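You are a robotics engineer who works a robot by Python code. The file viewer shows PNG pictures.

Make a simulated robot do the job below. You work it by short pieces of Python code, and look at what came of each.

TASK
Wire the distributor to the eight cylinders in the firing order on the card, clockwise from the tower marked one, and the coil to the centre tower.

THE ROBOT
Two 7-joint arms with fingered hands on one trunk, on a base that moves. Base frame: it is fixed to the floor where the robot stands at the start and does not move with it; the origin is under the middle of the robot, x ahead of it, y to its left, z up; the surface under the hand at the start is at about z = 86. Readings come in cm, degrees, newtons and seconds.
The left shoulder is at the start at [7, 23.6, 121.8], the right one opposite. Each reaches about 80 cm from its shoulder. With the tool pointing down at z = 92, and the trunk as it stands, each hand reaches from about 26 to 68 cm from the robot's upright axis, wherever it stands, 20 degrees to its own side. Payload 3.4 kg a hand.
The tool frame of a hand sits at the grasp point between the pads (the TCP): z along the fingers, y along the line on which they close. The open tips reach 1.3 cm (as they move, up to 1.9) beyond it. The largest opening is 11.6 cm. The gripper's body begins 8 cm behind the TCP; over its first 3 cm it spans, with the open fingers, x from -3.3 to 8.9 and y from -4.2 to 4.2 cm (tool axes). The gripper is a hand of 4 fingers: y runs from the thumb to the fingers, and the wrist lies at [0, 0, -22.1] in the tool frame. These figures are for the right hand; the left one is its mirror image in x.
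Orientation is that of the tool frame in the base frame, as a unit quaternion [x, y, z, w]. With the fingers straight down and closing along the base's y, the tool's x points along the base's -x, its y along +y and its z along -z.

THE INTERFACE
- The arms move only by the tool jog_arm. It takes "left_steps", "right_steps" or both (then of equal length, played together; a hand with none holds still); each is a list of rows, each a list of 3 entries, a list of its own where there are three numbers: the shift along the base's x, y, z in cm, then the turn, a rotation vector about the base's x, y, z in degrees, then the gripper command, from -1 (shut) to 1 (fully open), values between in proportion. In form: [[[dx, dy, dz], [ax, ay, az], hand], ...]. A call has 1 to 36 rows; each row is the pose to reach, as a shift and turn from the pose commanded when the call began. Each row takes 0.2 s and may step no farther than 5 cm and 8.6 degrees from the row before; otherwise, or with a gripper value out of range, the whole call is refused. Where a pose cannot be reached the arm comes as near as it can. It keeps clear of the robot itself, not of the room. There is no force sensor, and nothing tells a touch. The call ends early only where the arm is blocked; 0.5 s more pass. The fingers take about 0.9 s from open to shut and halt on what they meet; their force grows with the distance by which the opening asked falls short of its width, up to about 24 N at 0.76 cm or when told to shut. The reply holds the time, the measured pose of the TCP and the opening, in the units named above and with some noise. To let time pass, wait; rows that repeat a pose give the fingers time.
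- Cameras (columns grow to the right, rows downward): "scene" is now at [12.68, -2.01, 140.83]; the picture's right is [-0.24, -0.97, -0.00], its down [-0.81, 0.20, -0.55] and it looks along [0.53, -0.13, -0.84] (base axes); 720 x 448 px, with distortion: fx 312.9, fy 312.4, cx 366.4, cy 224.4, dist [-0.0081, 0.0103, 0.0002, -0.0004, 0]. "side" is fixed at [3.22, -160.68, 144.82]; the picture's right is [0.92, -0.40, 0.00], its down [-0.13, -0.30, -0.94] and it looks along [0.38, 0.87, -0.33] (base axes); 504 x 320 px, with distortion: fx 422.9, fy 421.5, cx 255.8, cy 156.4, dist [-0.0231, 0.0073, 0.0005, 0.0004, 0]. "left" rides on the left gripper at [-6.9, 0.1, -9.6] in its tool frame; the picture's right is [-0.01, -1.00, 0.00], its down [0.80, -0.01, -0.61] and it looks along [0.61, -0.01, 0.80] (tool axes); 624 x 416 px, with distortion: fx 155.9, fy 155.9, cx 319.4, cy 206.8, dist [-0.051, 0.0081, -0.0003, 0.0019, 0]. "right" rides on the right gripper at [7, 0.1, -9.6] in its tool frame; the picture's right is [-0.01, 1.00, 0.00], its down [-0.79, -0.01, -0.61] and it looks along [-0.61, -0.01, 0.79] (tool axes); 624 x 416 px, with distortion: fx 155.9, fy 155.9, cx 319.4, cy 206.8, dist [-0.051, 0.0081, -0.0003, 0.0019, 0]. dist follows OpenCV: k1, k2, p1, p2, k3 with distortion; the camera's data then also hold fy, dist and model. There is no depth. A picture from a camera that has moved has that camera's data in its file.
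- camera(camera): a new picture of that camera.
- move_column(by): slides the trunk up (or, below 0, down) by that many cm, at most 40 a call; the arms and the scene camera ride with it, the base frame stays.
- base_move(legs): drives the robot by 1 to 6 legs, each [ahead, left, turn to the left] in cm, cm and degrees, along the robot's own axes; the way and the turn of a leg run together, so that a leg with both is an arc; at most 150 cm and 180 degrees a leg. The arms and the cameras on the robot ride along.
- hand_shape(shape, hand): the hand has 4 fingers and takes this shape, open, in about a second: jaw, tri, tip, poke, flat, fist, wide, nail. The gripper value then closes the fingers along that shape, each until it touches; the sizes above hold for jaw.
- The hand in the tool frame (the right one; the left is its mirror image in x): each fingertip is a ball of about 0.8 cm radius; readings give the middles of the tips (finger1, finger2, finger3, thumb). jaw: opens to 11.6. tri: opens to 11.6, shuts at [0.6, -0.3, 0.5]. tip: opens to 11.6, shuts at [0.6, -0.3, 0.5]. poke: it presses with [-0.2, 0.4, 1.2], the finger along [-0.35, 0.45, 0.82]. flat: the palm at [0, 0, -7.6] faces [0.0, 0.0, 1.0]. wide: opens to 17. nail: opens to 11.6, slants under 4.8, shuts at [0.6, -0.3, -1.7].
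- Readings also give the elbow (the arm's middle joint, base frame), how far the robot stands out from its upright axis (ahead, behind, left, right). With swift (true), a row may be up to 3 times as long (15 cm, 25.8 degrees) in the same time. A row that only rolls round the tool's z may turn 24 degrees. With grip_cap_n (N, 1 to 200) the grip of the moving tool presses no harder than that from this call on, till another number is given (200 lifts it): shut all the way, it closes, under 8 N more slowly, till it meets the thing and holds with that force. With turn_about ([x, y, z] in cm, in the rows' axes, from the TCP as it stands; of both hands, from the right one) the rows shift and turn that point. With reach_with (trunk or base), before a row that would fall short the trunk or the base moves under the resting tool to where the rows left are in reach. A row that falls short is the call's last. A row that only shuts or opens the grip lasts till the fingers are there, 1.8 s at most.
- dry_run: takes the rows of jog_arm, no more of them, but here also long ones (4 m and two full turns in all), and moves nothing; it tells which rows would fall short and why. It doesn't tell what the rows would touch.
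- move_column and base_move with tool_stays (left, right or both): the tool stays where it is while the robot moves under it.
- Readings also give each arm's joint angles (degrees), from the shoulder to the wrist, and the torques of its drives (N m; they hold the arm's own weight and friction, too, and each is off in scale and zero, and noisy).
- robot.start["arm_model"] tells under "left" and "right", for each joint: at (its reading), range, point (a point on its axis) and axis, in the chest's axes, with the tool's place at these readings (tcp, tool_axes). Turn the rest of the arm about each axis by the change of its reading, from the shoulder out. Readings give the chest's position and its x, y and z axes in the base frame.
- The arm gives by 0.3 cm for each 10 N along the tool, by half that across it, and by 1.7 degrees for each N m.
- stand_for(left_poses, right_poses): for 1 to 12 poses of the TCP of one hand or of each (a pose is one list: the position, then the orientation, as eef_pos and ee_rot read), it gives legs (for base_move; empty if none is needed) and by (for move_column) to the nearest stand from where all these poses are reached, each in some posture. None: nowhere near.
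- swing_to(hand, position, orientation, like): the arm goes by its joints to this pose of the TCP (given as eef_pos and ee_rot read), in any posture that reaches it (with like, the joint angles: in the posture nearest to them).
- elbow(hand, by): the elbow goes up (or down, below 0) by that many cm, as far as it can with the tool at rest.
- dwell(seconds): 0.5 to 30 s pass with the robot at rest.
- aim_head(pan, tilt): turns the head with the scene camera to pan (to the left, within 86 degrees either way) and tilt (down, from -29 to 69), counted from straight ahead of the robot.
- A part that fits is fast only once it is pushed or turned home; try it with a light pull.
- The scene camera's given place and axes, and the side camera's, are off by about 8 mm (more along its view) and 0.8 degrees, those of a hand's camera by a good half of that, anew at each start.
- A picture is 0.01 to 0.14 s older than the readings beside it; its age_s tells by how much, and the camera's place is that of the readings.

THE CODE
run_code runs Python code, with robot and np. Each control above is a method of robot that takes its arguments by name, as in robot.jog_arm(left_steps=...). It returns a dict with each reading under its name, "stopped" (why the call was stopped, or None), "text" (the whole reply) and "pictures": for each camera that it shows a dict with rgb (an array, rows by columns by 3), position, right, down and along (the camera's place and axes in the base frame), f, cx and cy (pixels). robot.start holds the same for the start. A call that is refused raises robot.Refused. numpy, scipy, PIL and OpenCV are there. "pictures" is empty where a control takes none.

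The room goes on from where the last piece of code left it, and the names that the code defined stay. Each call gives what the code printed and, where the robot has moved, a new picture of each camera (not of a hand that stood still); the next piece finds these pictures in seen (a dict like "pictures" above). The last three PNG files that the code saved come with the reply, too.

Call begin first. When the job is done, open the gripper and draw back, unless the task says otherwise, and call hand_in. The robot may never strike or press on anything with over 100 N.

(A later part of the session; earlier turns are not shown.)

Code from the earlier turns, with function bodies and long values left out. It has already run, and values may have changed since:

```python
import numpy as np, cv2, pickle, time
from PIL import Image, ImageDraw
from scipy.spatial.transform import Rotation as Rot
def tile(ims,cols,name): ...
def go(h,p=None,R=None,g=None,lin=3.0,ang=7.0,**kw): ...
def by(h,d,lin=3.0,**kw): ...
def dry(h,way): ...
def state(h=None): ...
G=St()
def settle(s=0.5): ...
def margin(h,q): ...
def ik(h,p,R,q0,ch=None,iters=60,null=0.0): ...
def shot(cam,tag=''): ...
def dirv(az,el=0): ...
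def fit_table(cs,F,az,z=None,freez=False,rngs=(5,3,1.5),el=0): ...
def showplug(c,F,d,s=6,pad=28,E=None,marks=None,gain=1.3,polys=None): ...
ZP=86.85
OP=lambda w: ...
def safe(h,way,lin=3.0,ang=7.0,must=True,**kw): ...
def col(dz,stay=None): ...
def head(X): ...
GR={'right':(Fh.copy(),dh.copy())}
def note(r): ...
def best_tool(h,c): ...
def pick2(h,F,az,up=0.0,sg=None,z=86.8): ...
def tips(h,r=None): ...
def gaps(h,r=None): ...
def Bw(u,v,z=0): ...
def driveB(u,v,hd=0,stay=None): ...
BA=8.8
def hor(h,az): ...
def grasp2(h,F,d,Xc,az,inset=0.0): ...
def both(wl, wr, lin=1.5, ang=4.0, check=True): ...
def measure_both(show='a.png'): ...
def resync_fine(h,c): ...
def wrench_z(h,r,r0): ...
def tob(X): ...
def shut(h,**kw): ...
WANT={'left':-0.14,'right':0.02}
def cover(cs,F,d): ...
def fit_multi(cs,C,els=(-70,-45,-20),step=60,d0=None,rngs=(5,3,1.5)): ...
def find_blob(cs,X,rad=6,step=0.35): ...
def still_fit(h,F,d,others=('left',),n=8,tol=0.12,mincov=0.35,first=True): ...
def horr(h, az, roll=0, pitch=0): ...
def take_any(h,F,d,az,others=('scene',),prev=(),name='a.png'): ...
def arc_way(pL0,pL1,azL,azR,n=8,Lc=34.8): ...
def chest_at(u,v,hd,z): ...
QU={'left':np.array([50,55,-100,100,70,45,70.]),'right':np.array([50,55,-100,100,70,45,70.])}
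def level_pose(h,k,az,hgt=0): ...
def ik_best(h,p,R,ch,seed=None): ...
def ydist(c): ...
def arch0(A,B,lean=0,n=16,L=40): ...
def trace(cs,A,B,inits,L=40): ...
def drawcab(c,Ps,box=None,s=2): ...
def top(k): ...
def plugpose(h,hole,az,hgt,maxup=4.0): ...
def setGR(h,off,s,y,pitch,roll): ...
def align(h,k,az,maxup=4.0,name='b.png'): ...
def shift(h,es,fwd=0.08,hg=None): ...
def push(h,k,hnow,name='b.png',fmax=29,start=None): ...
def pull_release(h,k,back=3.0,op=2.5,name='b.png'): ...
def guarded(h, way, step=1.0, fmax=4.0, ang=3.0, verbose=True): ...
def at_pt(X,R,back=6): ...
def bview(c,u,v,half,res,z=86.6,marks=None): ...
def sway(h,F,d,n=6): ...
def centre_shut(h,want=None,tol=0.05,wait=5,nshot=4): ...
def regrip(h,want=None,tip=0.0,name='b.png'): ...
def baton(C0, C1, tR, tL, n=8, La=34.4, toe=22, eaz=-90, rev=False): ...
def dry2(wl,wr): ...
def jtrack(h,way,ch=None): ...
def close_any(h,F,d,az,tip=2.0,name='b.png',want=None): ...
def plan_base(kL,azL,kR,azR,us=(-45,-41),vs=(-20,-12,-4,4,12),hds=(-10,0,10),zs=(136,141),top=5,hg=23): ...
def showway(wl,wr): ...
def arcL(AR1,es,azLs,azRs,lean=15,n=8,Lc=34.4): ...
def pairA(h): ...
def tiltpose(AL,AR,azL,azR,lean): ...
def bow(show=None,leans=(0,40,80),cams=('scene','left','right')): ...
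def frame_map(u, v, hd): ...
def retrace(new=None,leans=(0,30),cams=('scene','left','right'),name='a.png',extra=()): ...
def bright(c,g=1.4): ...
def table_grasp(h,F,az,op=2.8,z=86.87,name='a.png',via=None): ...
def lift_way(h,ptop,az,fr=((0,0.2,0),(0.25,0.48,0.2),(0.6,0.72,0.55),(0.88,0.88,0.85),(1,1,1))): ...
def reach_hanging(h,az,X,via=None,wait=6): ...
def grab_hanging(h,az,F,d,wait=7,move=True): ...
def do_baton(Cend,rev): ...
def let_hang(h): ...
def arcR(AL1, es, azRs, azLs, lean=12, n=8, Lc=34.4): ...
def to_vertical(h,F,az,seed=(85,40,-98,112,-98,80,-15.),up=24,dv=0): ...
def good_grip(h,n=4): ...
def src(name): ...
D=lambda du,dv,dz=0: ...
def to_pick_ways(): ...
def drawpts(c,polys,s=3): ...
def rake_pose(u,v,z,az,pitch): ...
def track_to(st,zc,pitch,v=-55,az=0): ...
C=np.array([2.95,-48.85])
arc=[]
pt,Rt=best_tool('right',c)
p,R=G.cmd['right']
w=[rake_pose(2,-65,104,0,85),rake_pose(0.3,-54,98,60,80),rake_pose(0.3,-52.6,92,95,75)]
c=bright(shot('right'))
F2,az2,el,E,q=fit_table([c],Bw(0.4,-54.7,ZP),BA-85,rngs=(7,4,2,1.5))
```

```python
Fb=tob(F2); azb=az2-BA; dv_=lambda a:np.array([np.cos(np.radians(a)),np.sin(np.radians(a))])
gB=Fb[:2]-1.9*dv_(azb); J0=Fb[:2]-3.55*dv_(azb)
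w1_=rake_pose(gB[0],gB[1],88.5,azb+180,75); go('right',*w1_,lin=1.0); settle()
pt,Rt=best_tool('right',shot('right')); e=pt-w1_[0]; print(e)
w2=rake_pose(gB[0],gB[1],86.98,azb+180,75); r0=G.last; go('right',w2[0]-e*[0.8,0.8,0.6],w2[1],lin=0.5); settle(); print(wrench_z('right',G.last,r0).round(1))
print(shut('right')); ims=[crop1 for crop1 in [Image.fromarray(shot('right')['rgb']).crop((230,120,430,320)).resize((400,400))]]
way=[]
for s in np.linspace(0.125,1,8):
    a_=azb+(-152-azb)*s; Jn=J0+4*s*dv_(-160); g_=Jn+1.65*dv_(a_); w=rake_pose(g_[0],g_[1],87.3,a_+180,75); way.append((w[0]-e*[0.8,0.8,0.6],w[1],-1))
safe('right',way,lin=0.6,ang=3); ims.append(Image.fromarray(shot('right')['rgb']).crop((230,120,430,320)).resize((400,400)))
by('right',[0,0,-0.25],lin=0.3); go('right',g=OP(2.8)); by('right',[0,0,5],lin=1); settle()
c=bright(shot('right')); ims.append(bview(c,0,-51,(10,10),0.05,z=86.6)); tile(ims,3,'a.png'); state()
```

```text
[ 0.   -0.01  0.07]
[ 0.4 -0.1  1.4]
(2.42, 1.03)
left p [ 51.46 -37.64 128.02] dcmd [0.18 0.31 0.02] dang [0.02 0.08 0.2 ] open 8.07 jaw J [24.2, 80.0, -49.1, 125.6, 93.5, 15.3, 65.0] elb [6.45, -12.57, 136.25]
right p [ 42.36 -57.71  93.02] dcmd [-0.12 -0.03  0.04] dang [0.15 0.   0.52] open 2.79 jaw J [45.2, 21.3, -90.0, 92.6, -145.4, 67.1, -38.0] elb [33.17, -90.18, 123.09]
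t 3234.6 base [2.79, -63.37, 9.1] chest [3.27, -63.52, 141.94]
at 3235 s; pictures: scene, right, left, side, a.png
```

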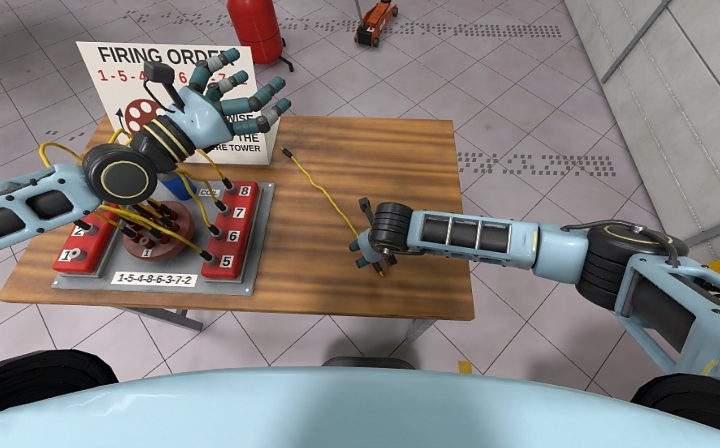

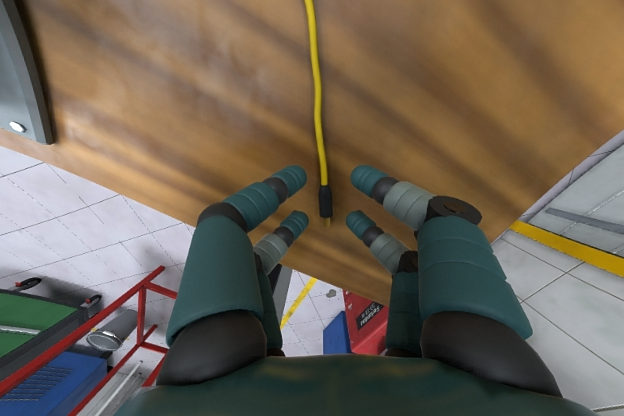

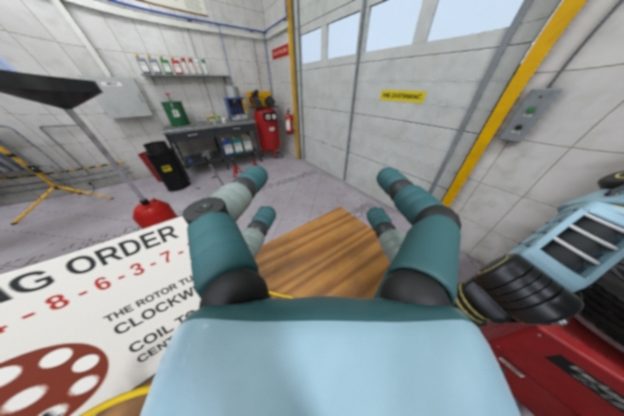

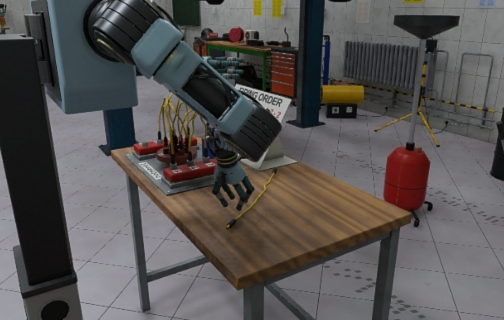

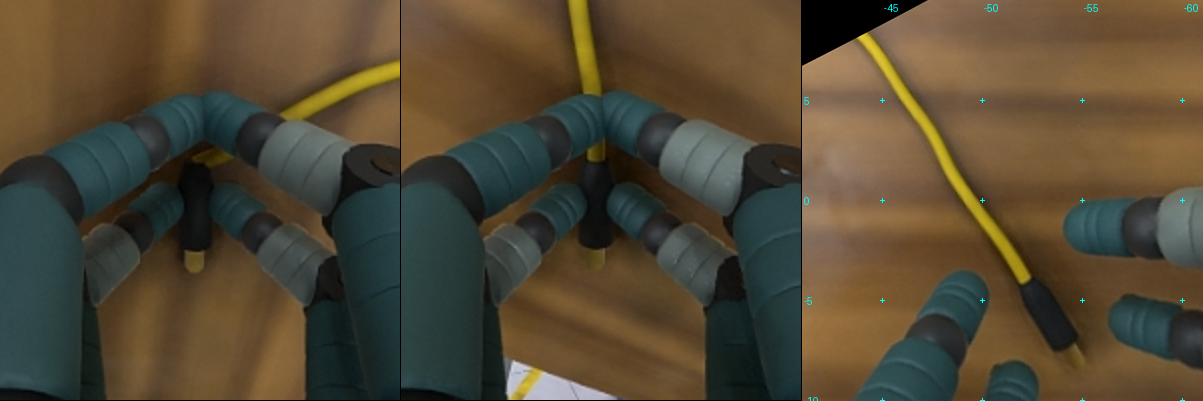

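```python
F=Bw(-7.2,-54.2,ZP); az=BA-148
p,R=pick2('right',F,az,up=8); safe('right',[(p,R,OP(2.8))],lin=1.5,ang=4); note(robot.elbow(hand='right',by=8)); state()
table_grasp('right',F,az,op=2.8,z=86.82)
p,R=G.cmd['right']; safe('right',[(p+D(-2,-1,2),Rot.from_euler('z',-26,degrees=True)*R,None)],lin=0.7,ang=3)
w=lift_way('right',Bw(10,-55,142),66); print(dry('right',[(x[0],x[1],-1) for x in w])[:100]); print(jtrack('right',w)); state(); print(gaps('right'))
```

```text
left p [ 51.46 -37.64 128.01] dcmd [0.18 0.31 0.01] dang [-0.04  0.18  0.3 ] open 8.07 jaw J [24.3, 80.3, -48.9, 125.9, 94.3, 15.2, 64.5] elb [6.31, -12.18, 136.36]
right p [ 42.15 -57.6   95.21] dcmd [-0.23  0.02 -0.07] dang [ 0.44 -0.2   0.31] open 2.79 jaw J [73.1, 10.3, -114.9, 84.1, -106.1, 61.0, -40.4] elb [39.48, -84.21, 132.74]
t 3237.3 base [2.79, -63.37, 9.1] chest [3.11, -63.62, 141.65]
plug [ -6.96 -54.03  86.85] -147.5 (69, 0.03)
touch force [-0.3  0.5 -0.6]
table off -0.03 s 1.95 y -0.15 pitch -90.1 roll -0.2 tip [-5.2  -0.16  0.44]
open 3241.7 off 0.05 s 2.07 y -0.12 pitch -89.6 roll 0.0 tip [-5.32 -0.11  0.55] (4.38, 4.34) 0.05
(2.24, 1.87) [ 1.88  1.11  0.48 -1.86  1.05  0.38 -1.99 -1.19  0.36  1.96 -0.76  0.58]
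shut 3244.2 off 0.54 s 2.27 y -0.06 pitch -95.5 roll -3.3 tip [-5.55 -0.27  0.67] (2.24, 1.87) 0.08
lifted 3245.6 off 0.38 s 2.14 y -0.06 pitch -93.3 roll -3.1 tip [-5.4  -0.25  0.65] (2.24, 1.87) 0.07
every row is in reach
right fingertips at the last pose, as now bent (base frame): [[55.3, -57.6, 14
[[  78.   17. -108.   98. -105.   70.  -11.    0.]
 [  84.   32.  -92.   99.  -79.   73.  -13.    0.]
 [  78.   45.  -76.   94.  -51.   63.   -3.    0.]
 [  70.   54.  -69.  102.  -36.   37.   14.    0.]
 [  74.   58.  -71.  110.  -34.   17.   31.    0.]]
left p [ 51.33 -37.73 127.87] dcmd [ 0.05  0.22 -0.13] dang [0.06 0.24 0.2 ] open 8.07 jaw J [24.3, 80.3, -48.9, 125.9, 94.2, 15.2, 64.6] elb [6.41, -12.46, 136.26]
right p [ 40.74 -58.58  92.35] dcmd [-0.16  0.06  0.04] dang [ 0.03 -0.23  0.27] open 0.15 jaw J [67.8, 11.3, -114.3, 83.4, -111.7, 60.7, -13.5] elb [38.56, -84.83, 130.64]
t 3247.8 base [2.79, -63.37, 9.1] chest [3.13, -63.6, 141.72]
(2.24, 1.85)
at 3248 s; pictures: scene, right, left, side, a.png
```

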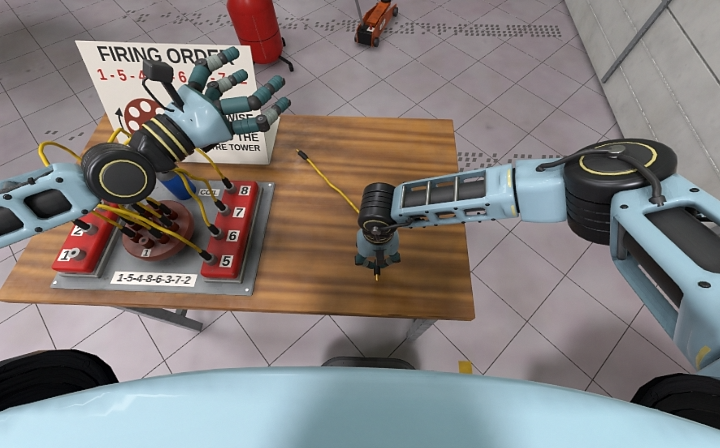

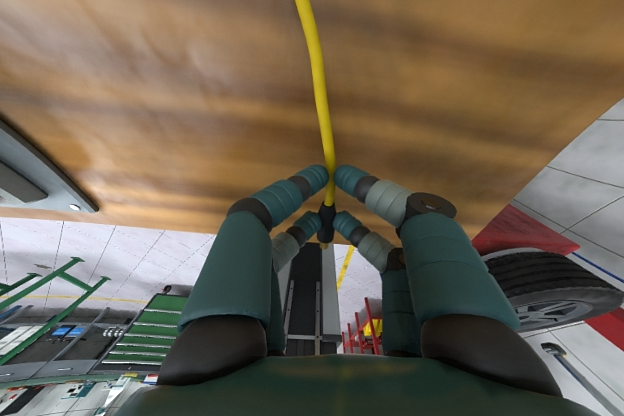

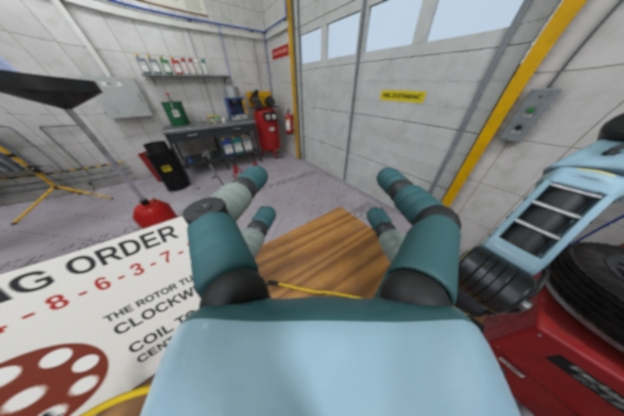

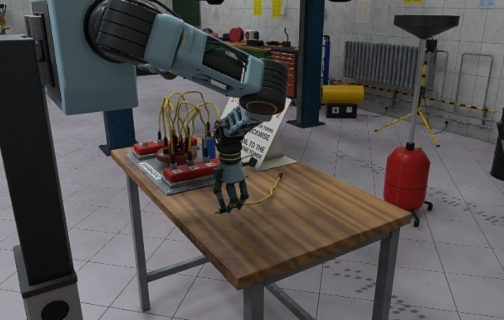

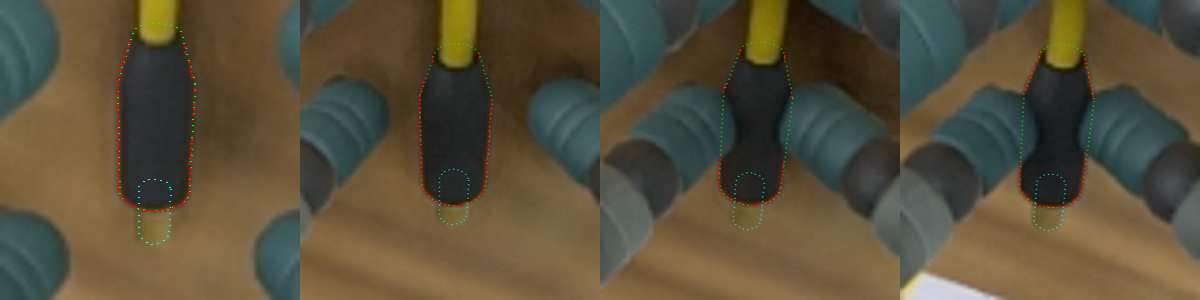

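```python
safe('right',w,lin=0.8,ang=3.5); head(Bw(10,-50,112)); print(gaps('right'))
resync_fine('left',shot('left'))
safe('left',[(Bw(4,-45,124),hor('left',-38),OP(8))],lin=2.5); note(robot.elbow(hand='left',by=4)); state()
F,d=reach_hanging('left',-38,Bw(10,-55,98.8)); state(); print(gaps('right'))
```

```text
(2.44, 1.85)
left p [ 49.01 -49.48 124.07] dcmd [-0.   -0.05  0.07] dang [-0.    0.    0.03] open 8.07 jaw J [51.9, 64.9, -89.6, 131.1, 123.6, 35.1, 25.3] elb [13.18, -14.18, 133.18]
right p [ 56.37 -58.55 142.05] dcmd [-0.1  -0.15  0.05] dang [-0.42 -0.21 -0.31] open 0.18 jaw J [75.0, 58.1, -72.1, 111.9, -35.4, 15.4, 32.4] elb [33.3, -104.94, 138.41]
t 3267.2 base [2.79, -63.37, 9.1] chest [3.28, -63.71, 142.11]
  multi [ 55.59 -57.86  98.97] [-13.  -88.1] cover [0.88 0.76] y 0.35
left p [ 47.97 -53.92 102.83] dcmd [-0.21 -0.16  0.03] dang [-0.04  0.18 -0.05] open 8.07 jaw J [35.1, 37.8, -98.5, 89.5, 87.8, 48.5, 51.6] elb [16.66, -23.09, 122.47]
right p [ 56.37 -58.59 142.06] dcmd [-0.1  -0.19  0.06] dang [-0.3  -0.22 -0.42] open 0.18 jaw J [75.2, 58.1, -72.2, 111.9, -35.4, 15.4, 32.5] elb [33.3, -104.94, 138.41]
t 3275.7 base [2.79, -63.37, 9.1] chest [3.25, -63.67, 141.79]
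(2.44, 1.99)
at 3276 s; pictures: scene, right, left, side, a.png
```

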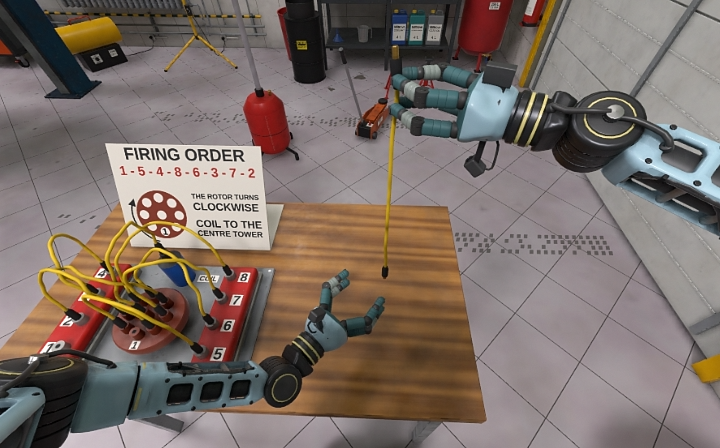

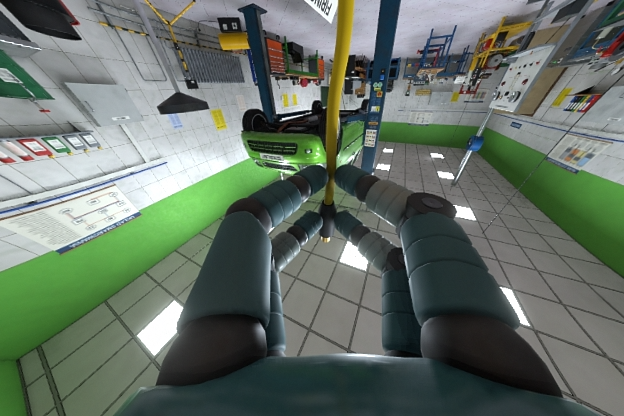

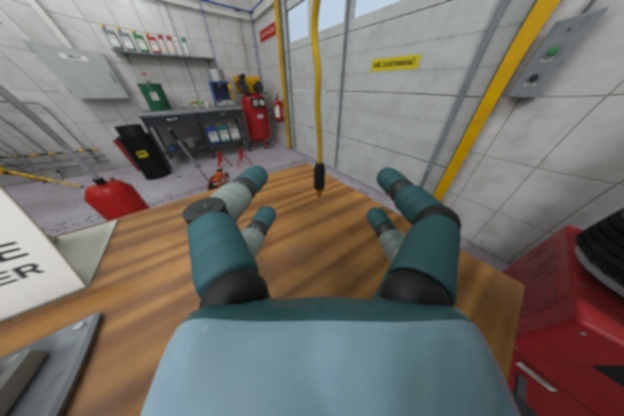

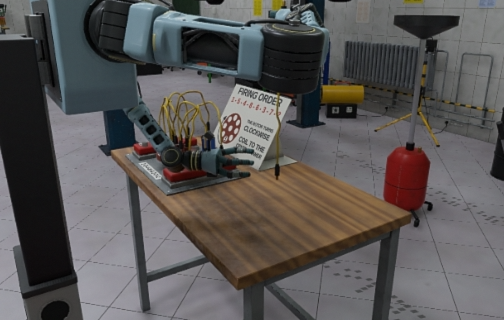

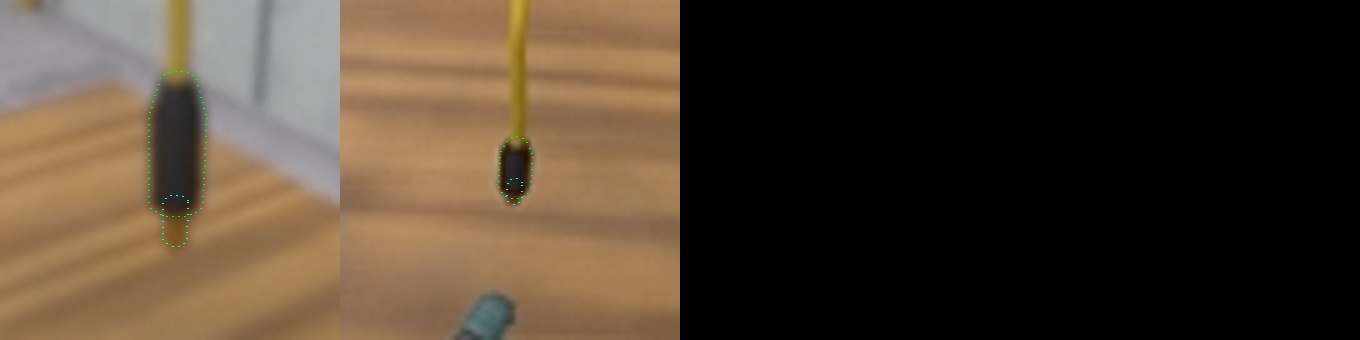

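```python
WANT['left']=-0.09
grab_hanging('left',-38,F,d)
print(good_grip('left'),gaps('left'),gaps('right')); state()
```

```text
still 2 [ 55.43 -57.74  98.93] [129.9 -88.9] cover [0.79 0.61]
  pred off 0.10 s 2.16 y 0.18 pitch 88.1 roll 0.1 tip [5.4  0.18 0.69]
  open [0.13 2.13 0.18] spread 0.12 [88.4  0.8] ([77], 0.06)
  open [-0.12  2.08 -0.09] spread 0.12 [89.2  0.7] ([77], 0.03)
(2.42, 1.71) [-1.89  1.22  0.47  1.9   1.18  0.36  2.   -1.24  0.37 -1.84 -0.49  0.54]
shut 3297.8 off -0.05 s 2.17 y -0.03 pitch 95.7 roll -3.9 tip [ 5.39 -0.27  0.08] (2.42, 1.71) 0.09
True (2.42, 1.71) (2.33, 2.07)
left p [ 55.21 -57.73 102.83] dcmd [-0.16 -0.18 -0.09] dang [-0.21 -0.17 -0.14] open 0.16 jaw J [40.0, 26.5, -95.1, 77.6, 93.9, 39.7, 51.0] elb [20.77, -26.94, 121.97]
right p [ 56.52 -58.51 142.06] dcmd [ 0.05 -0.11  0.06] dang [-0.37 -0.27 -0.26] open 0.19 jaw J [75.2, 58.2, -72.2, 112.0, -35.4, 15.4, 32.5] elb [33.3, -104.94, 138.41]
t 3297.8 base [2.79, -63.37, 9.1] chest [3.29, -63.69, 141.82]
at 3298 s; pictures: scene, left, side, a.png, b.png
```

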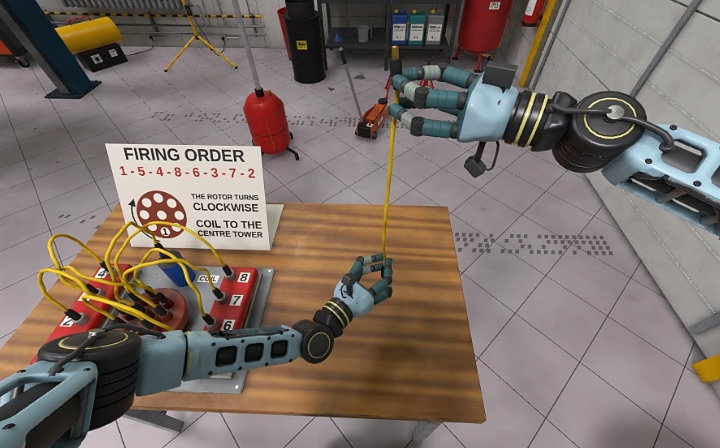

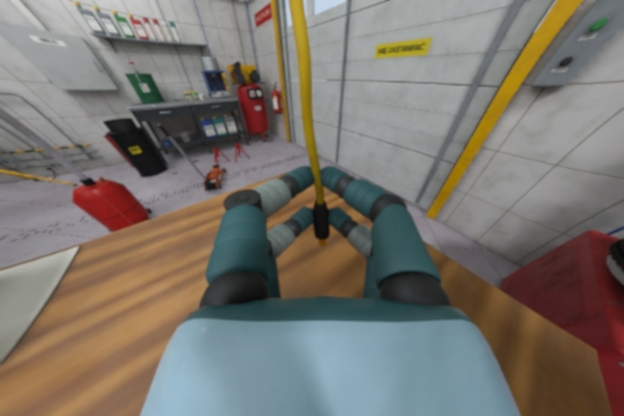

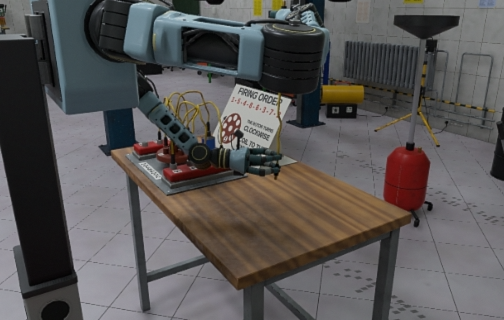

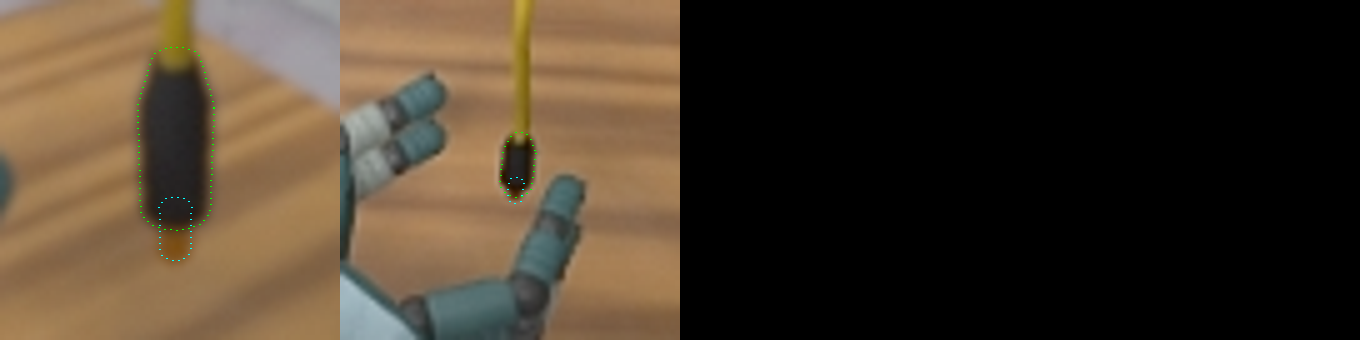

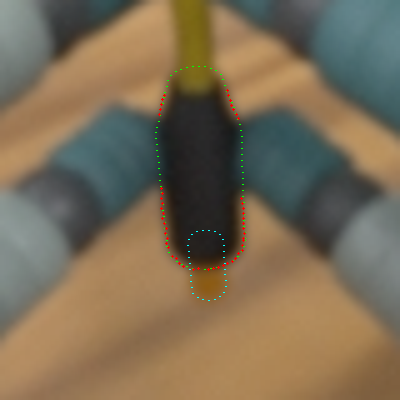

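```python
do_baton(Bw(10,-52,121.5),False)
head(Bw(10,-50,112))
F,d=let_hang('right')
note(robot.elbow(hand='right',by=8))
WANT['right']=0.0
p,R=grasp2('right',F,d,F-5.9*d,30,0); safe('right',[(p-R.apply([0,0,2]),R,OP(6))],lin=1.2); settle(4)
F,d,cs=still_fit('right',F,d,others=('scene',)); tile([showplug(c,F,d,5,34) for c in cs],4,'a.png'); assert d[2]<-0.9
close_any('right',F,d,30,tip=0.0)
print(gaps('right'), gaps('left'))
state()
```

```text
(2.42, 1.69) (2.22, 2.07)
(2.42, 1.69) (0.98, 1.82)
left p [ 55.56 -55.26 140.57] dcmd [-0.12 -0.17 -0.03] dang [ 0.17  0.19 -0.01] open 0.16 jaw J [101.1, 54.2, -104.4, 120.0, 145.2, 12.3, -141.6] elb [20.77, -15.98, 144.72]
right p [ 55.53 -55.8  102.41] dcmd [-0.11 -0.07  0.01] dang [-0.26 -0.    0.12] open 0.0 jaw J [2.0, 9.6, -36.3, 75.7, 20.7, 18.5, 79.0] elb [17.25, -88.42, 114.43]
t 3311.0 base [2.79, -63.37, 9.1] chest [3.19, -63.53, 141.9]
  multi [ 55.22 -56.38  97.25] [-150.   -81.9] cover [0.86 0.54] y 0.62
  still 3 [ 54.85 -56.72  97.56] [-146.6  -85.5] cover [0.84 0.68]
  pred off 0.06 s 2.29 y -0.01 pitch -90.2 roll -0.1 tip [-5.54 -0.02  0.53]
  open [-0.42  2.24 -0.27] spread 0.68 [-87.8  -0.7] ([90], 0.08)
  open [ 0.08  2.16 -0.08] spread 0.01 [-89.5  -0.5] ([89], 0.05)
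  open [-0.04  2.07  0.03] spread 0.00 [-88.8  -0.6] ([91], 0.04)
(2.35, 1.89) [ 1.94  0.89  0.58 -1.86  1.2   0.53 -1.92 -1.15  0.51  1.82 -1.    0.66]
shut 3356.0 off 0.12 s 2.20 y 0.02 pitch -97.1 roll -1.5 tip [-5.44 -0.08  0.16] (2.35, 1.89) 0.05
(2.35, 1.89) (2.42, 1.69)
left p [ 55.59 -55.3  140.54] dcmd [-0.09 -0.21 -0.06] dang [0.24 0.16 0.07] open 0.16 jaw J [101.4, 54.2, -104.5, 120.1, 145.4, 12.4, -141.7] elb [20.92, -16.3, 144.57]
right p [ 54.2  -56.79 101.54] dcmd [-0.09  0.01  0.12] dang [ 0.18 -0.39  0.29] open 0.17 jaw J [44.8, 27.7, -106.5, 81.1, 109.1, 52.7, 45.6] elb [32.32, -93.33, 123.18]
t 3356.0 base [2.79, -63.37, 9.1] chest [3.21, -63.55, 141.89]
at 3356 s; pictures: scene, right, left, side, a.png, b.png
```

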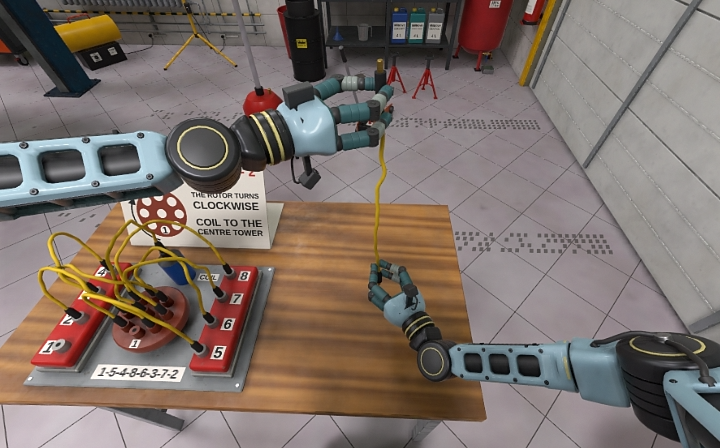

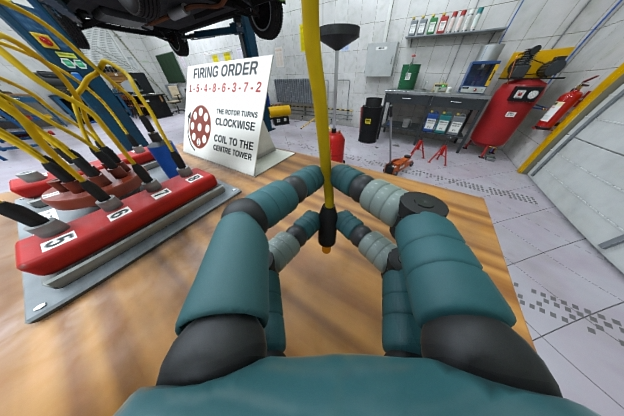

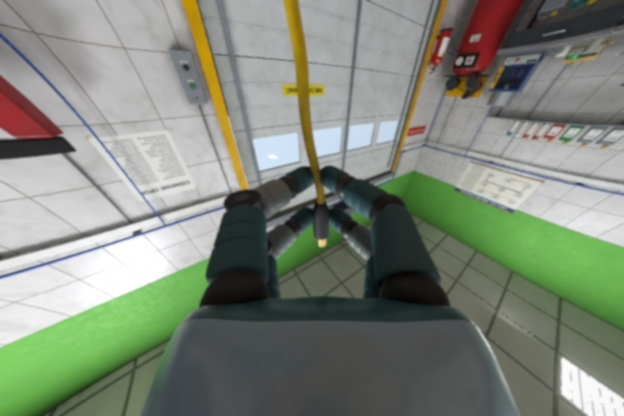

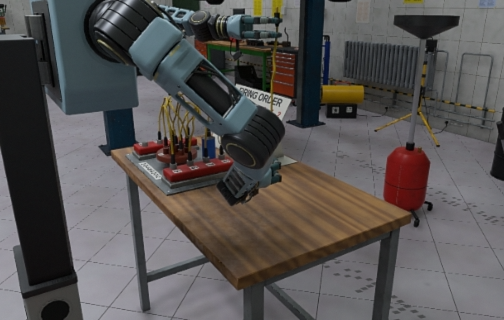

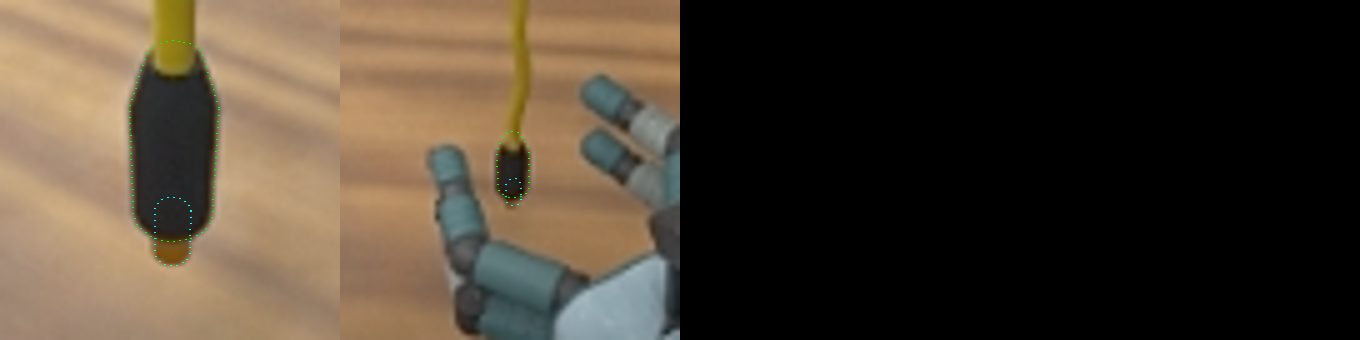

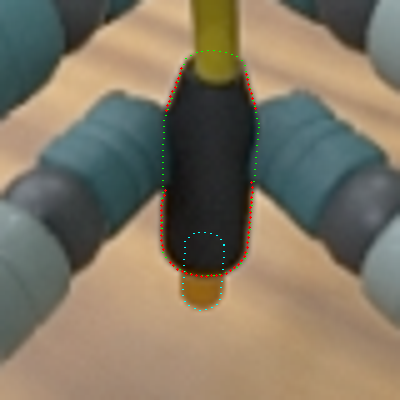

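```python
wl,wr=arcL(Bw(11,-63,121),(35,65,100),(-55,-42,-30,-30,-30),(30,45))
both(wl[:5],wr[:5],lin=1.2,ang=4); print(gaps('left'),gaps('right'))
both(wl[5:],wr[5:],lin=1.2,ang=4); print(gaps('left'),gaps('right'))
note(robot.elbow(hand='left',by=9))
measure_both(); P=bow('b.png'); state()
plan_base('c1',-68,'T1',0,us=(-56,-52),vs=(8,14,20),hds=(-25,-15,-5),zs=(136,))
stand=(-54,15,-16)
for zc,AL,AR in((142,Bw(-5,19,126),Bw(-5,0,126)),(142,Bw(-9,19,122),Bw(-10.5,0,122)),(136,Bw(-9,19,110),Bw(-10.5,0,110)),(136,Bw(-7.6,15.3,100),Bw(-4.4,0,101))):
    a,b=tiltpose(AL,AR,-68,0,0); ch=chest_at(*stand,zc)
    for h,w in(('left',a),('right',b)):
        q,e=ik(h,*w,QU[h],ch,iters=30,null=0.4); print(h,q.round(),round(e,2),margin(h,q).min().round())
```

```text
(2.42, 1.69) (2.43, 1.89)
(2.42, 1.76) (2.43, 1.93)
left own   off -0.02 s 2.16 y -0.04 pitch 96.7 roll -1.9 tip [ 5.38 -0.16  0.05] (2.42, 1.76)
left multi off -0.17 s 2.04 y -0.04 pitch 94.4 roll -1.9 tip [ 5.27 -0.15  0.05] ([50, 44, 12], 0.2)
right own   off 0.10 s 2.20 y 0.02 pitch -97.1 roll -1.5 tip [-5.44 -0.07  0.15] (2.43, 1.93)
right multi off -0.13 s 2.07 y 0.00 pitch -93.0 roll -1.2 tip [-5.31 -0.07  0.17] ([68, 41, 13], 0.18)
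bow lean 10 height 10.4 out 1.9 cost 1.7
left p [ 50.65 -45.52 119.28] dcmd [-0.07 -0.12  0.02] dang [-0.03 -0.25 -0.32] open 0.16 jaw J [80.6, 62.4, -120.2, 128.2, 138.0, 42.9, 36.4] elb [16.93, -13.94, 138.28]
right p [ 57.71 -66.63 119.3 ] dcmd [-0.24  0.06  0.03] dang [-0.01 -0.35 -0.03] open 0.17 jaw J [69.9, 65.8, -101.6, 113.8, 102.4, 13.4, 67.2] elb [29.63, -107.5, 136.76]
t 3369.8 base [2.79, -63.37, 9.1] chest [3.21, -63.66, 142.27]
24 -56 20 -15 136 [  46.   46. -105.   83.   60.   46.   86.] [ 30.  29. -83.  83. 106.  53.  34.]
22 -56 14 -5 136 [  51.   41. -109.   75.   49.   48.  100.] [ 26.  31. -81.  88. 110.  64.  28.]
19 -56 20 -5 136 [  51.   33. -107.   74.   54.   44.   95.] [ 27.  40. -82.  91. 110.  62.  34.]
19 -52 20 -15 136 [  43.   48. -104.   90.   63.   46.   79.] [ 27.  34. -84.  91. 105.  57.  32.]
19 -52 8 -5 136 [  49.   52. -110.   83.   45.   53.   99.] [ 21.  24. -83.  89. 108.  70.  22.]
left [ 64.  86. -99. 122.  48.  30. 108.] 0.0 22.0
right [ 40.  35. -79. 122. 138.  65.  -4.] 0.0 22.0
left [  55.   85. -101.  124.   53.   35.   94.] 0.0 20.0
right [ 30.  39. -82. 125. 125.  67.   0.] 0.0 19.0
left [  50.   76. -104.  113.   54.   42.   89.] 0.0 31.0
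right [ 26.  37. -84. 115. 116.  64.   9.] 0.0 29.0
left [  43.   55. -105.   89.   56.   50.   87.] 0.0 42.0
right [ 26.  24. -82.  84. 106.  56.  27.] 0.0 47.0
at 3370 s; pictures: scene, right, left, side, a.png, b.png
```

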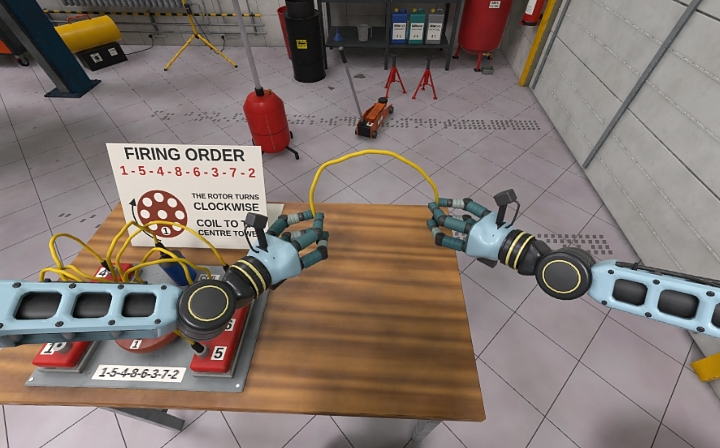

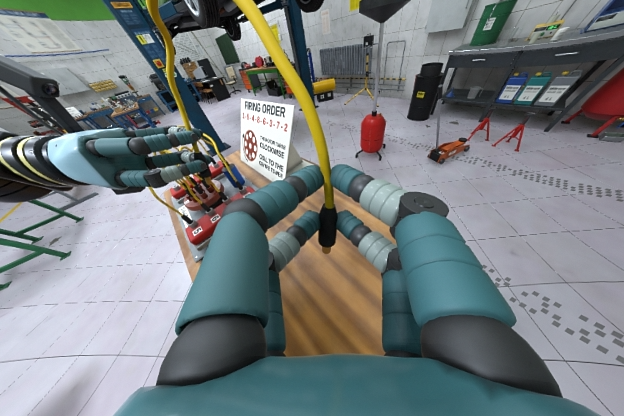

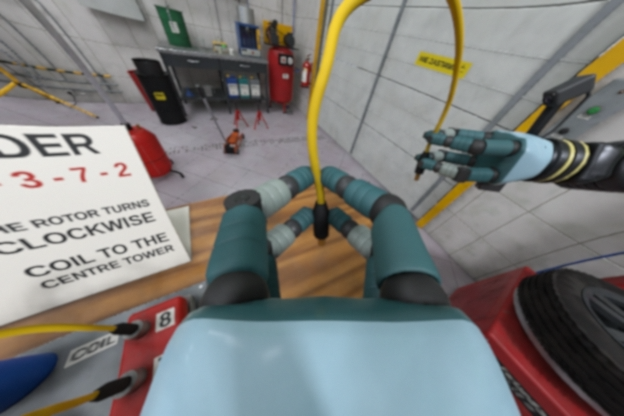

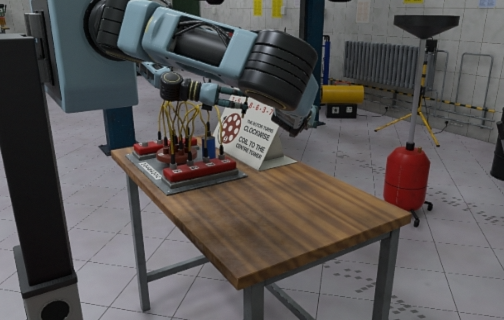

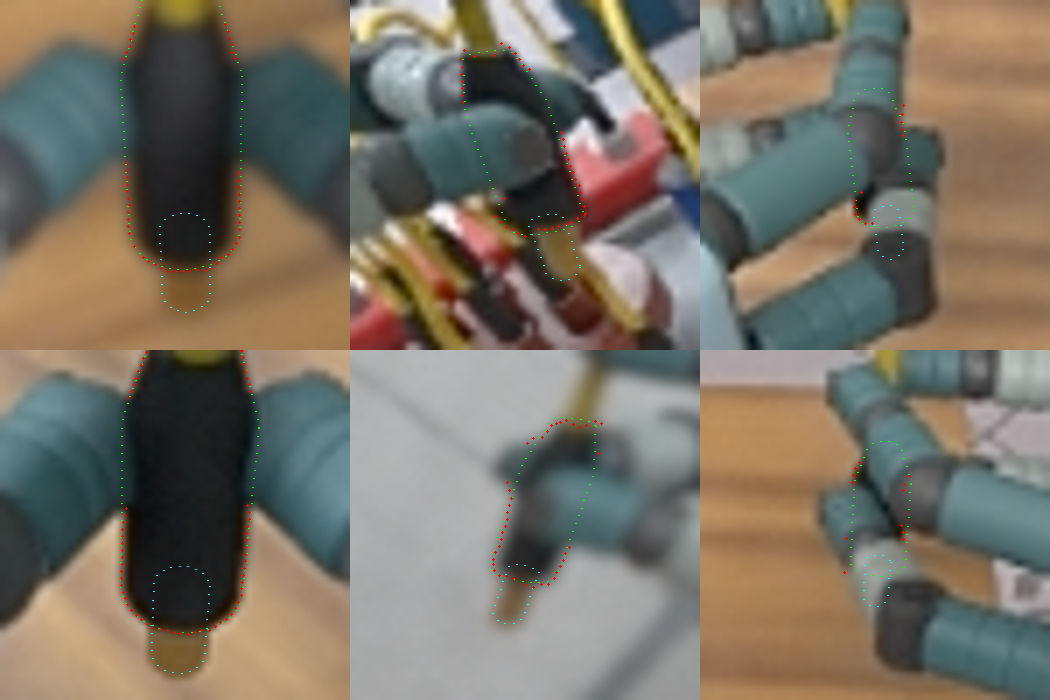

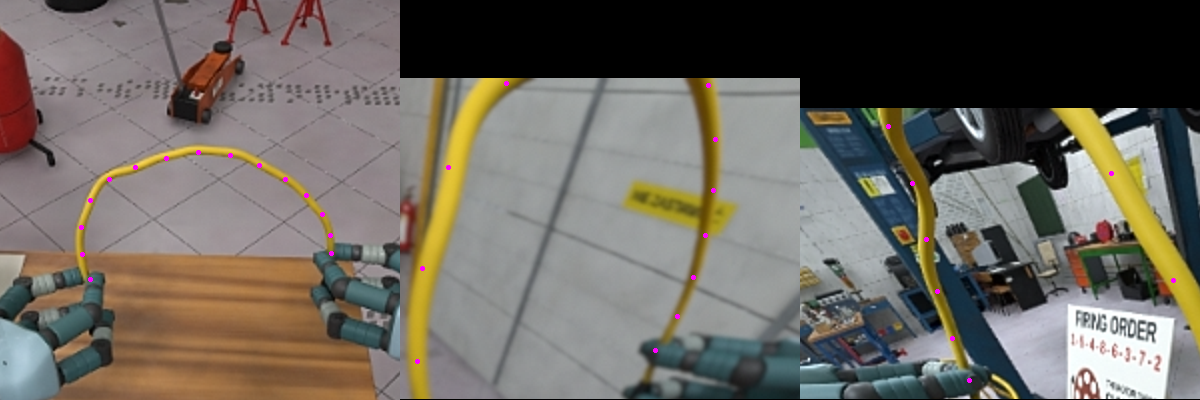

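```python
stand=(-55,18,-15)
fm=frame_map(*stand)
a,b=tiltpose(Bw(-4,20,126),Bw(-4,0,126),-68,0,10)
A,B=fm(a),fm(b); print(dry2([A],[B])); print(jtrack('left',[A]),jtrack('right',[B]))
both([A],[B],lin=1.2,ang=3); print(gaps('left'),gaps('right'))
driveB(-52,0,0); driveB(*stand); head(Bw(-5,6,102))
resync_fine('left',shot('left')); resync_fine('right',shot('right'))
a,b=tiltpose(Bw(-9,19,122),Bw(-10.5,0,122),-68,0,8); both([a],[b],lin=1.2,ang=3)
col(-6)
a,b=tiltpose(Bw(-9,18,108),Bw(-10.5,0,108),-68,0,4); both([a],[b],lin=1.2,ang=3)
head(Bw(-5,6,100)); state(); print(gaps('left'),gaps('right'))
P=bow(); print(' '.join('%d,%d,%d'%tuple(tob(x).round()) for x in P))
measure_both()
```

```text
every row is in reach
left 
[[  83.   80. -116.  120.   50.   25.  118.    0.]] [[ 57.  41. -87. 125. 159.  68.  -2.   0.]]
(2.42, 1.76) (2.43, 1.93)
resync left [-0.3   0.43  0.01]
resync right [-0.24  0.67 -0.06]
left p [ 25.93  11.36 106.3 ] dcmd [-0.22  0.12  0.18] dang [0.11 0.12 0.3 ] open 0.16 jaw J [65.4, 65.5, -120.6, 110.6, 68.3, 41.7, 82.7] elb [4.71, 49.12, 129.02]
right p [ 26.97  -7.4  106.12] dcmd [-0.22 -0.14 -0.02] dang [-0.1  -0.04  0.21] open 0.2 jaw J [58.4, 38.6, -117.2, 116.1, 131.6, 79.7, 25.5] elb [2.64, -37.44, 122.56]
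t 3397.3 base [-18.82, 3.75, -6.1] chest [-18.72, 3.88, 135.9]
(2.42, 1.76) (2.43, 1.93)
bow lean 2 height 11.6 out 0.3 cost 3.1
-9,18,108 -9,18,110 -10,18,113 -11,17,115 -11,16,117 -10,14,119 -9,13,120 -9,10,121 -9,8,120 -10,6,119 -11,4,117 -11,2,115 -11,1,113 -11,0,110 -10,0,108
left own   off -0.36 s 1.94 y 0.02 pitch 90.7 roll -3.3 tip [ 5.18 -0.17  0.08] (2.42, 1.76)
left multi off -0.26 s 1.99 y 0.05 pitch 93.1 roll -4.3 tip [ 5.21 -0.2   0.04] ([25, 19, 14], 0.18)
right own   off 0.60 s 2.28 y 0.03 pitch -110.2 roll -2.6 tip [-5.51 -0.13 -0.21] (2.43, 1.93)
right multi off 0.06 s 2.05 y 0.03 pitch -102.2 roll -2.6 tip [-5.23 -0.13 -0.18] ([37, 19, 19], 0.24)
at 3397 s; pictures: scene, right, left, side, a.png
```

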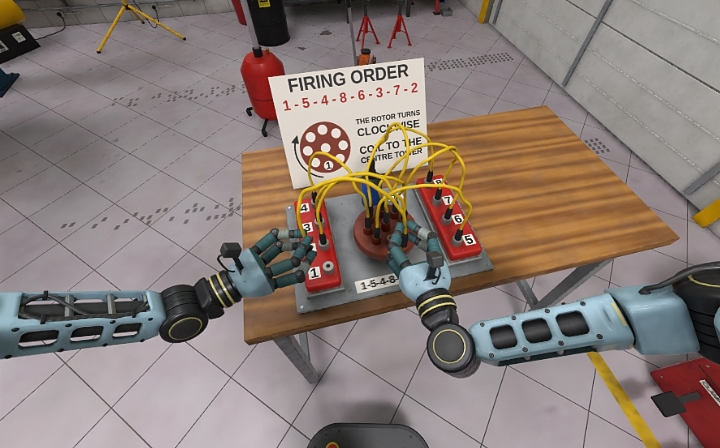

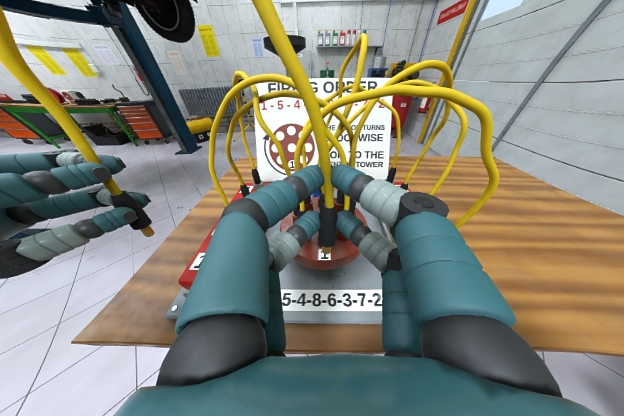

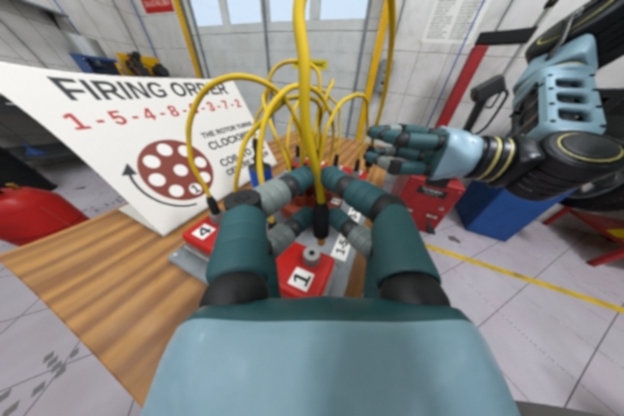

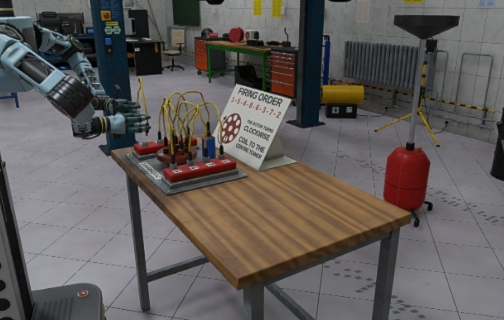

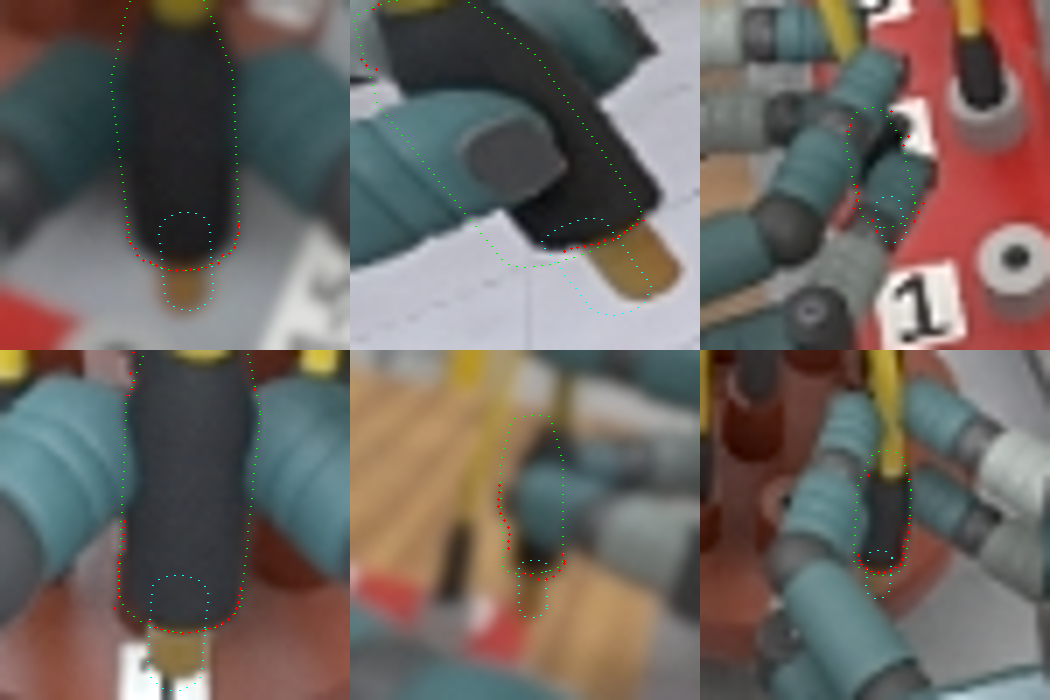

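```python
setGR('left',-0.08,2.11,-0.04,95.0,-2.2); setGR('right',-0.05,2.12,0.01,-94.5,-1.4)
cs={k:shot(k) for k in('left','right','scene')}; ims=[]
for h,o in(('left','right'),('right','left')):
    p,R=best_tool(h,cs[h]); Fw=p+R.apply(GR[h][0]); dw=R.apply(GR[h][1])
    ims+=[showplug(cs[k],Fw,dw,7,55,gain=1.4) for k in(h,o,'scene')]
tile(ims,3,'a.png')
```

```text
left off -0.08 s 2.11 y -0.04 pitch 95.0 roll -2.2 tip [ 5.34 -0.17  0.1 ]
right off -0.05 s 2.12 y 0.01 pitch -94.5 roll -1.4 tip [-5.35 -0.07  0.16]
at 3397 s; pictures: none, as the robot has not moved
```

```python
tile(ims,3,'ov1.png'); import os; print(os.path.abspath('ov1.png'))
```

```text
/workdir/runs/start0/ov1.png
at 3397 s; pictures: none, as the robot has not moved
```

```python
print(os.path.exists('ov1.png'), len(ims), ims[0].size if ims else None, src('tile'))
```

```text
True 6 (770, 770) ('lib1.py', "def tile(ims,cols,name):\n    w=max(i.size[0] for i in ims); h=max(i.size[1] for i in ims); rows=(len(ims)+cols-1)//cols\n    o=Image.new('RGB',(w*cols,h*rows))\n    for k,i in enumerate(ims): o.paste(i,((k%cols)*w,(k//cols)*h))\n    o.save(name); return o\n")
at 3397 s; pictures: none, as the robot has not moved
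```

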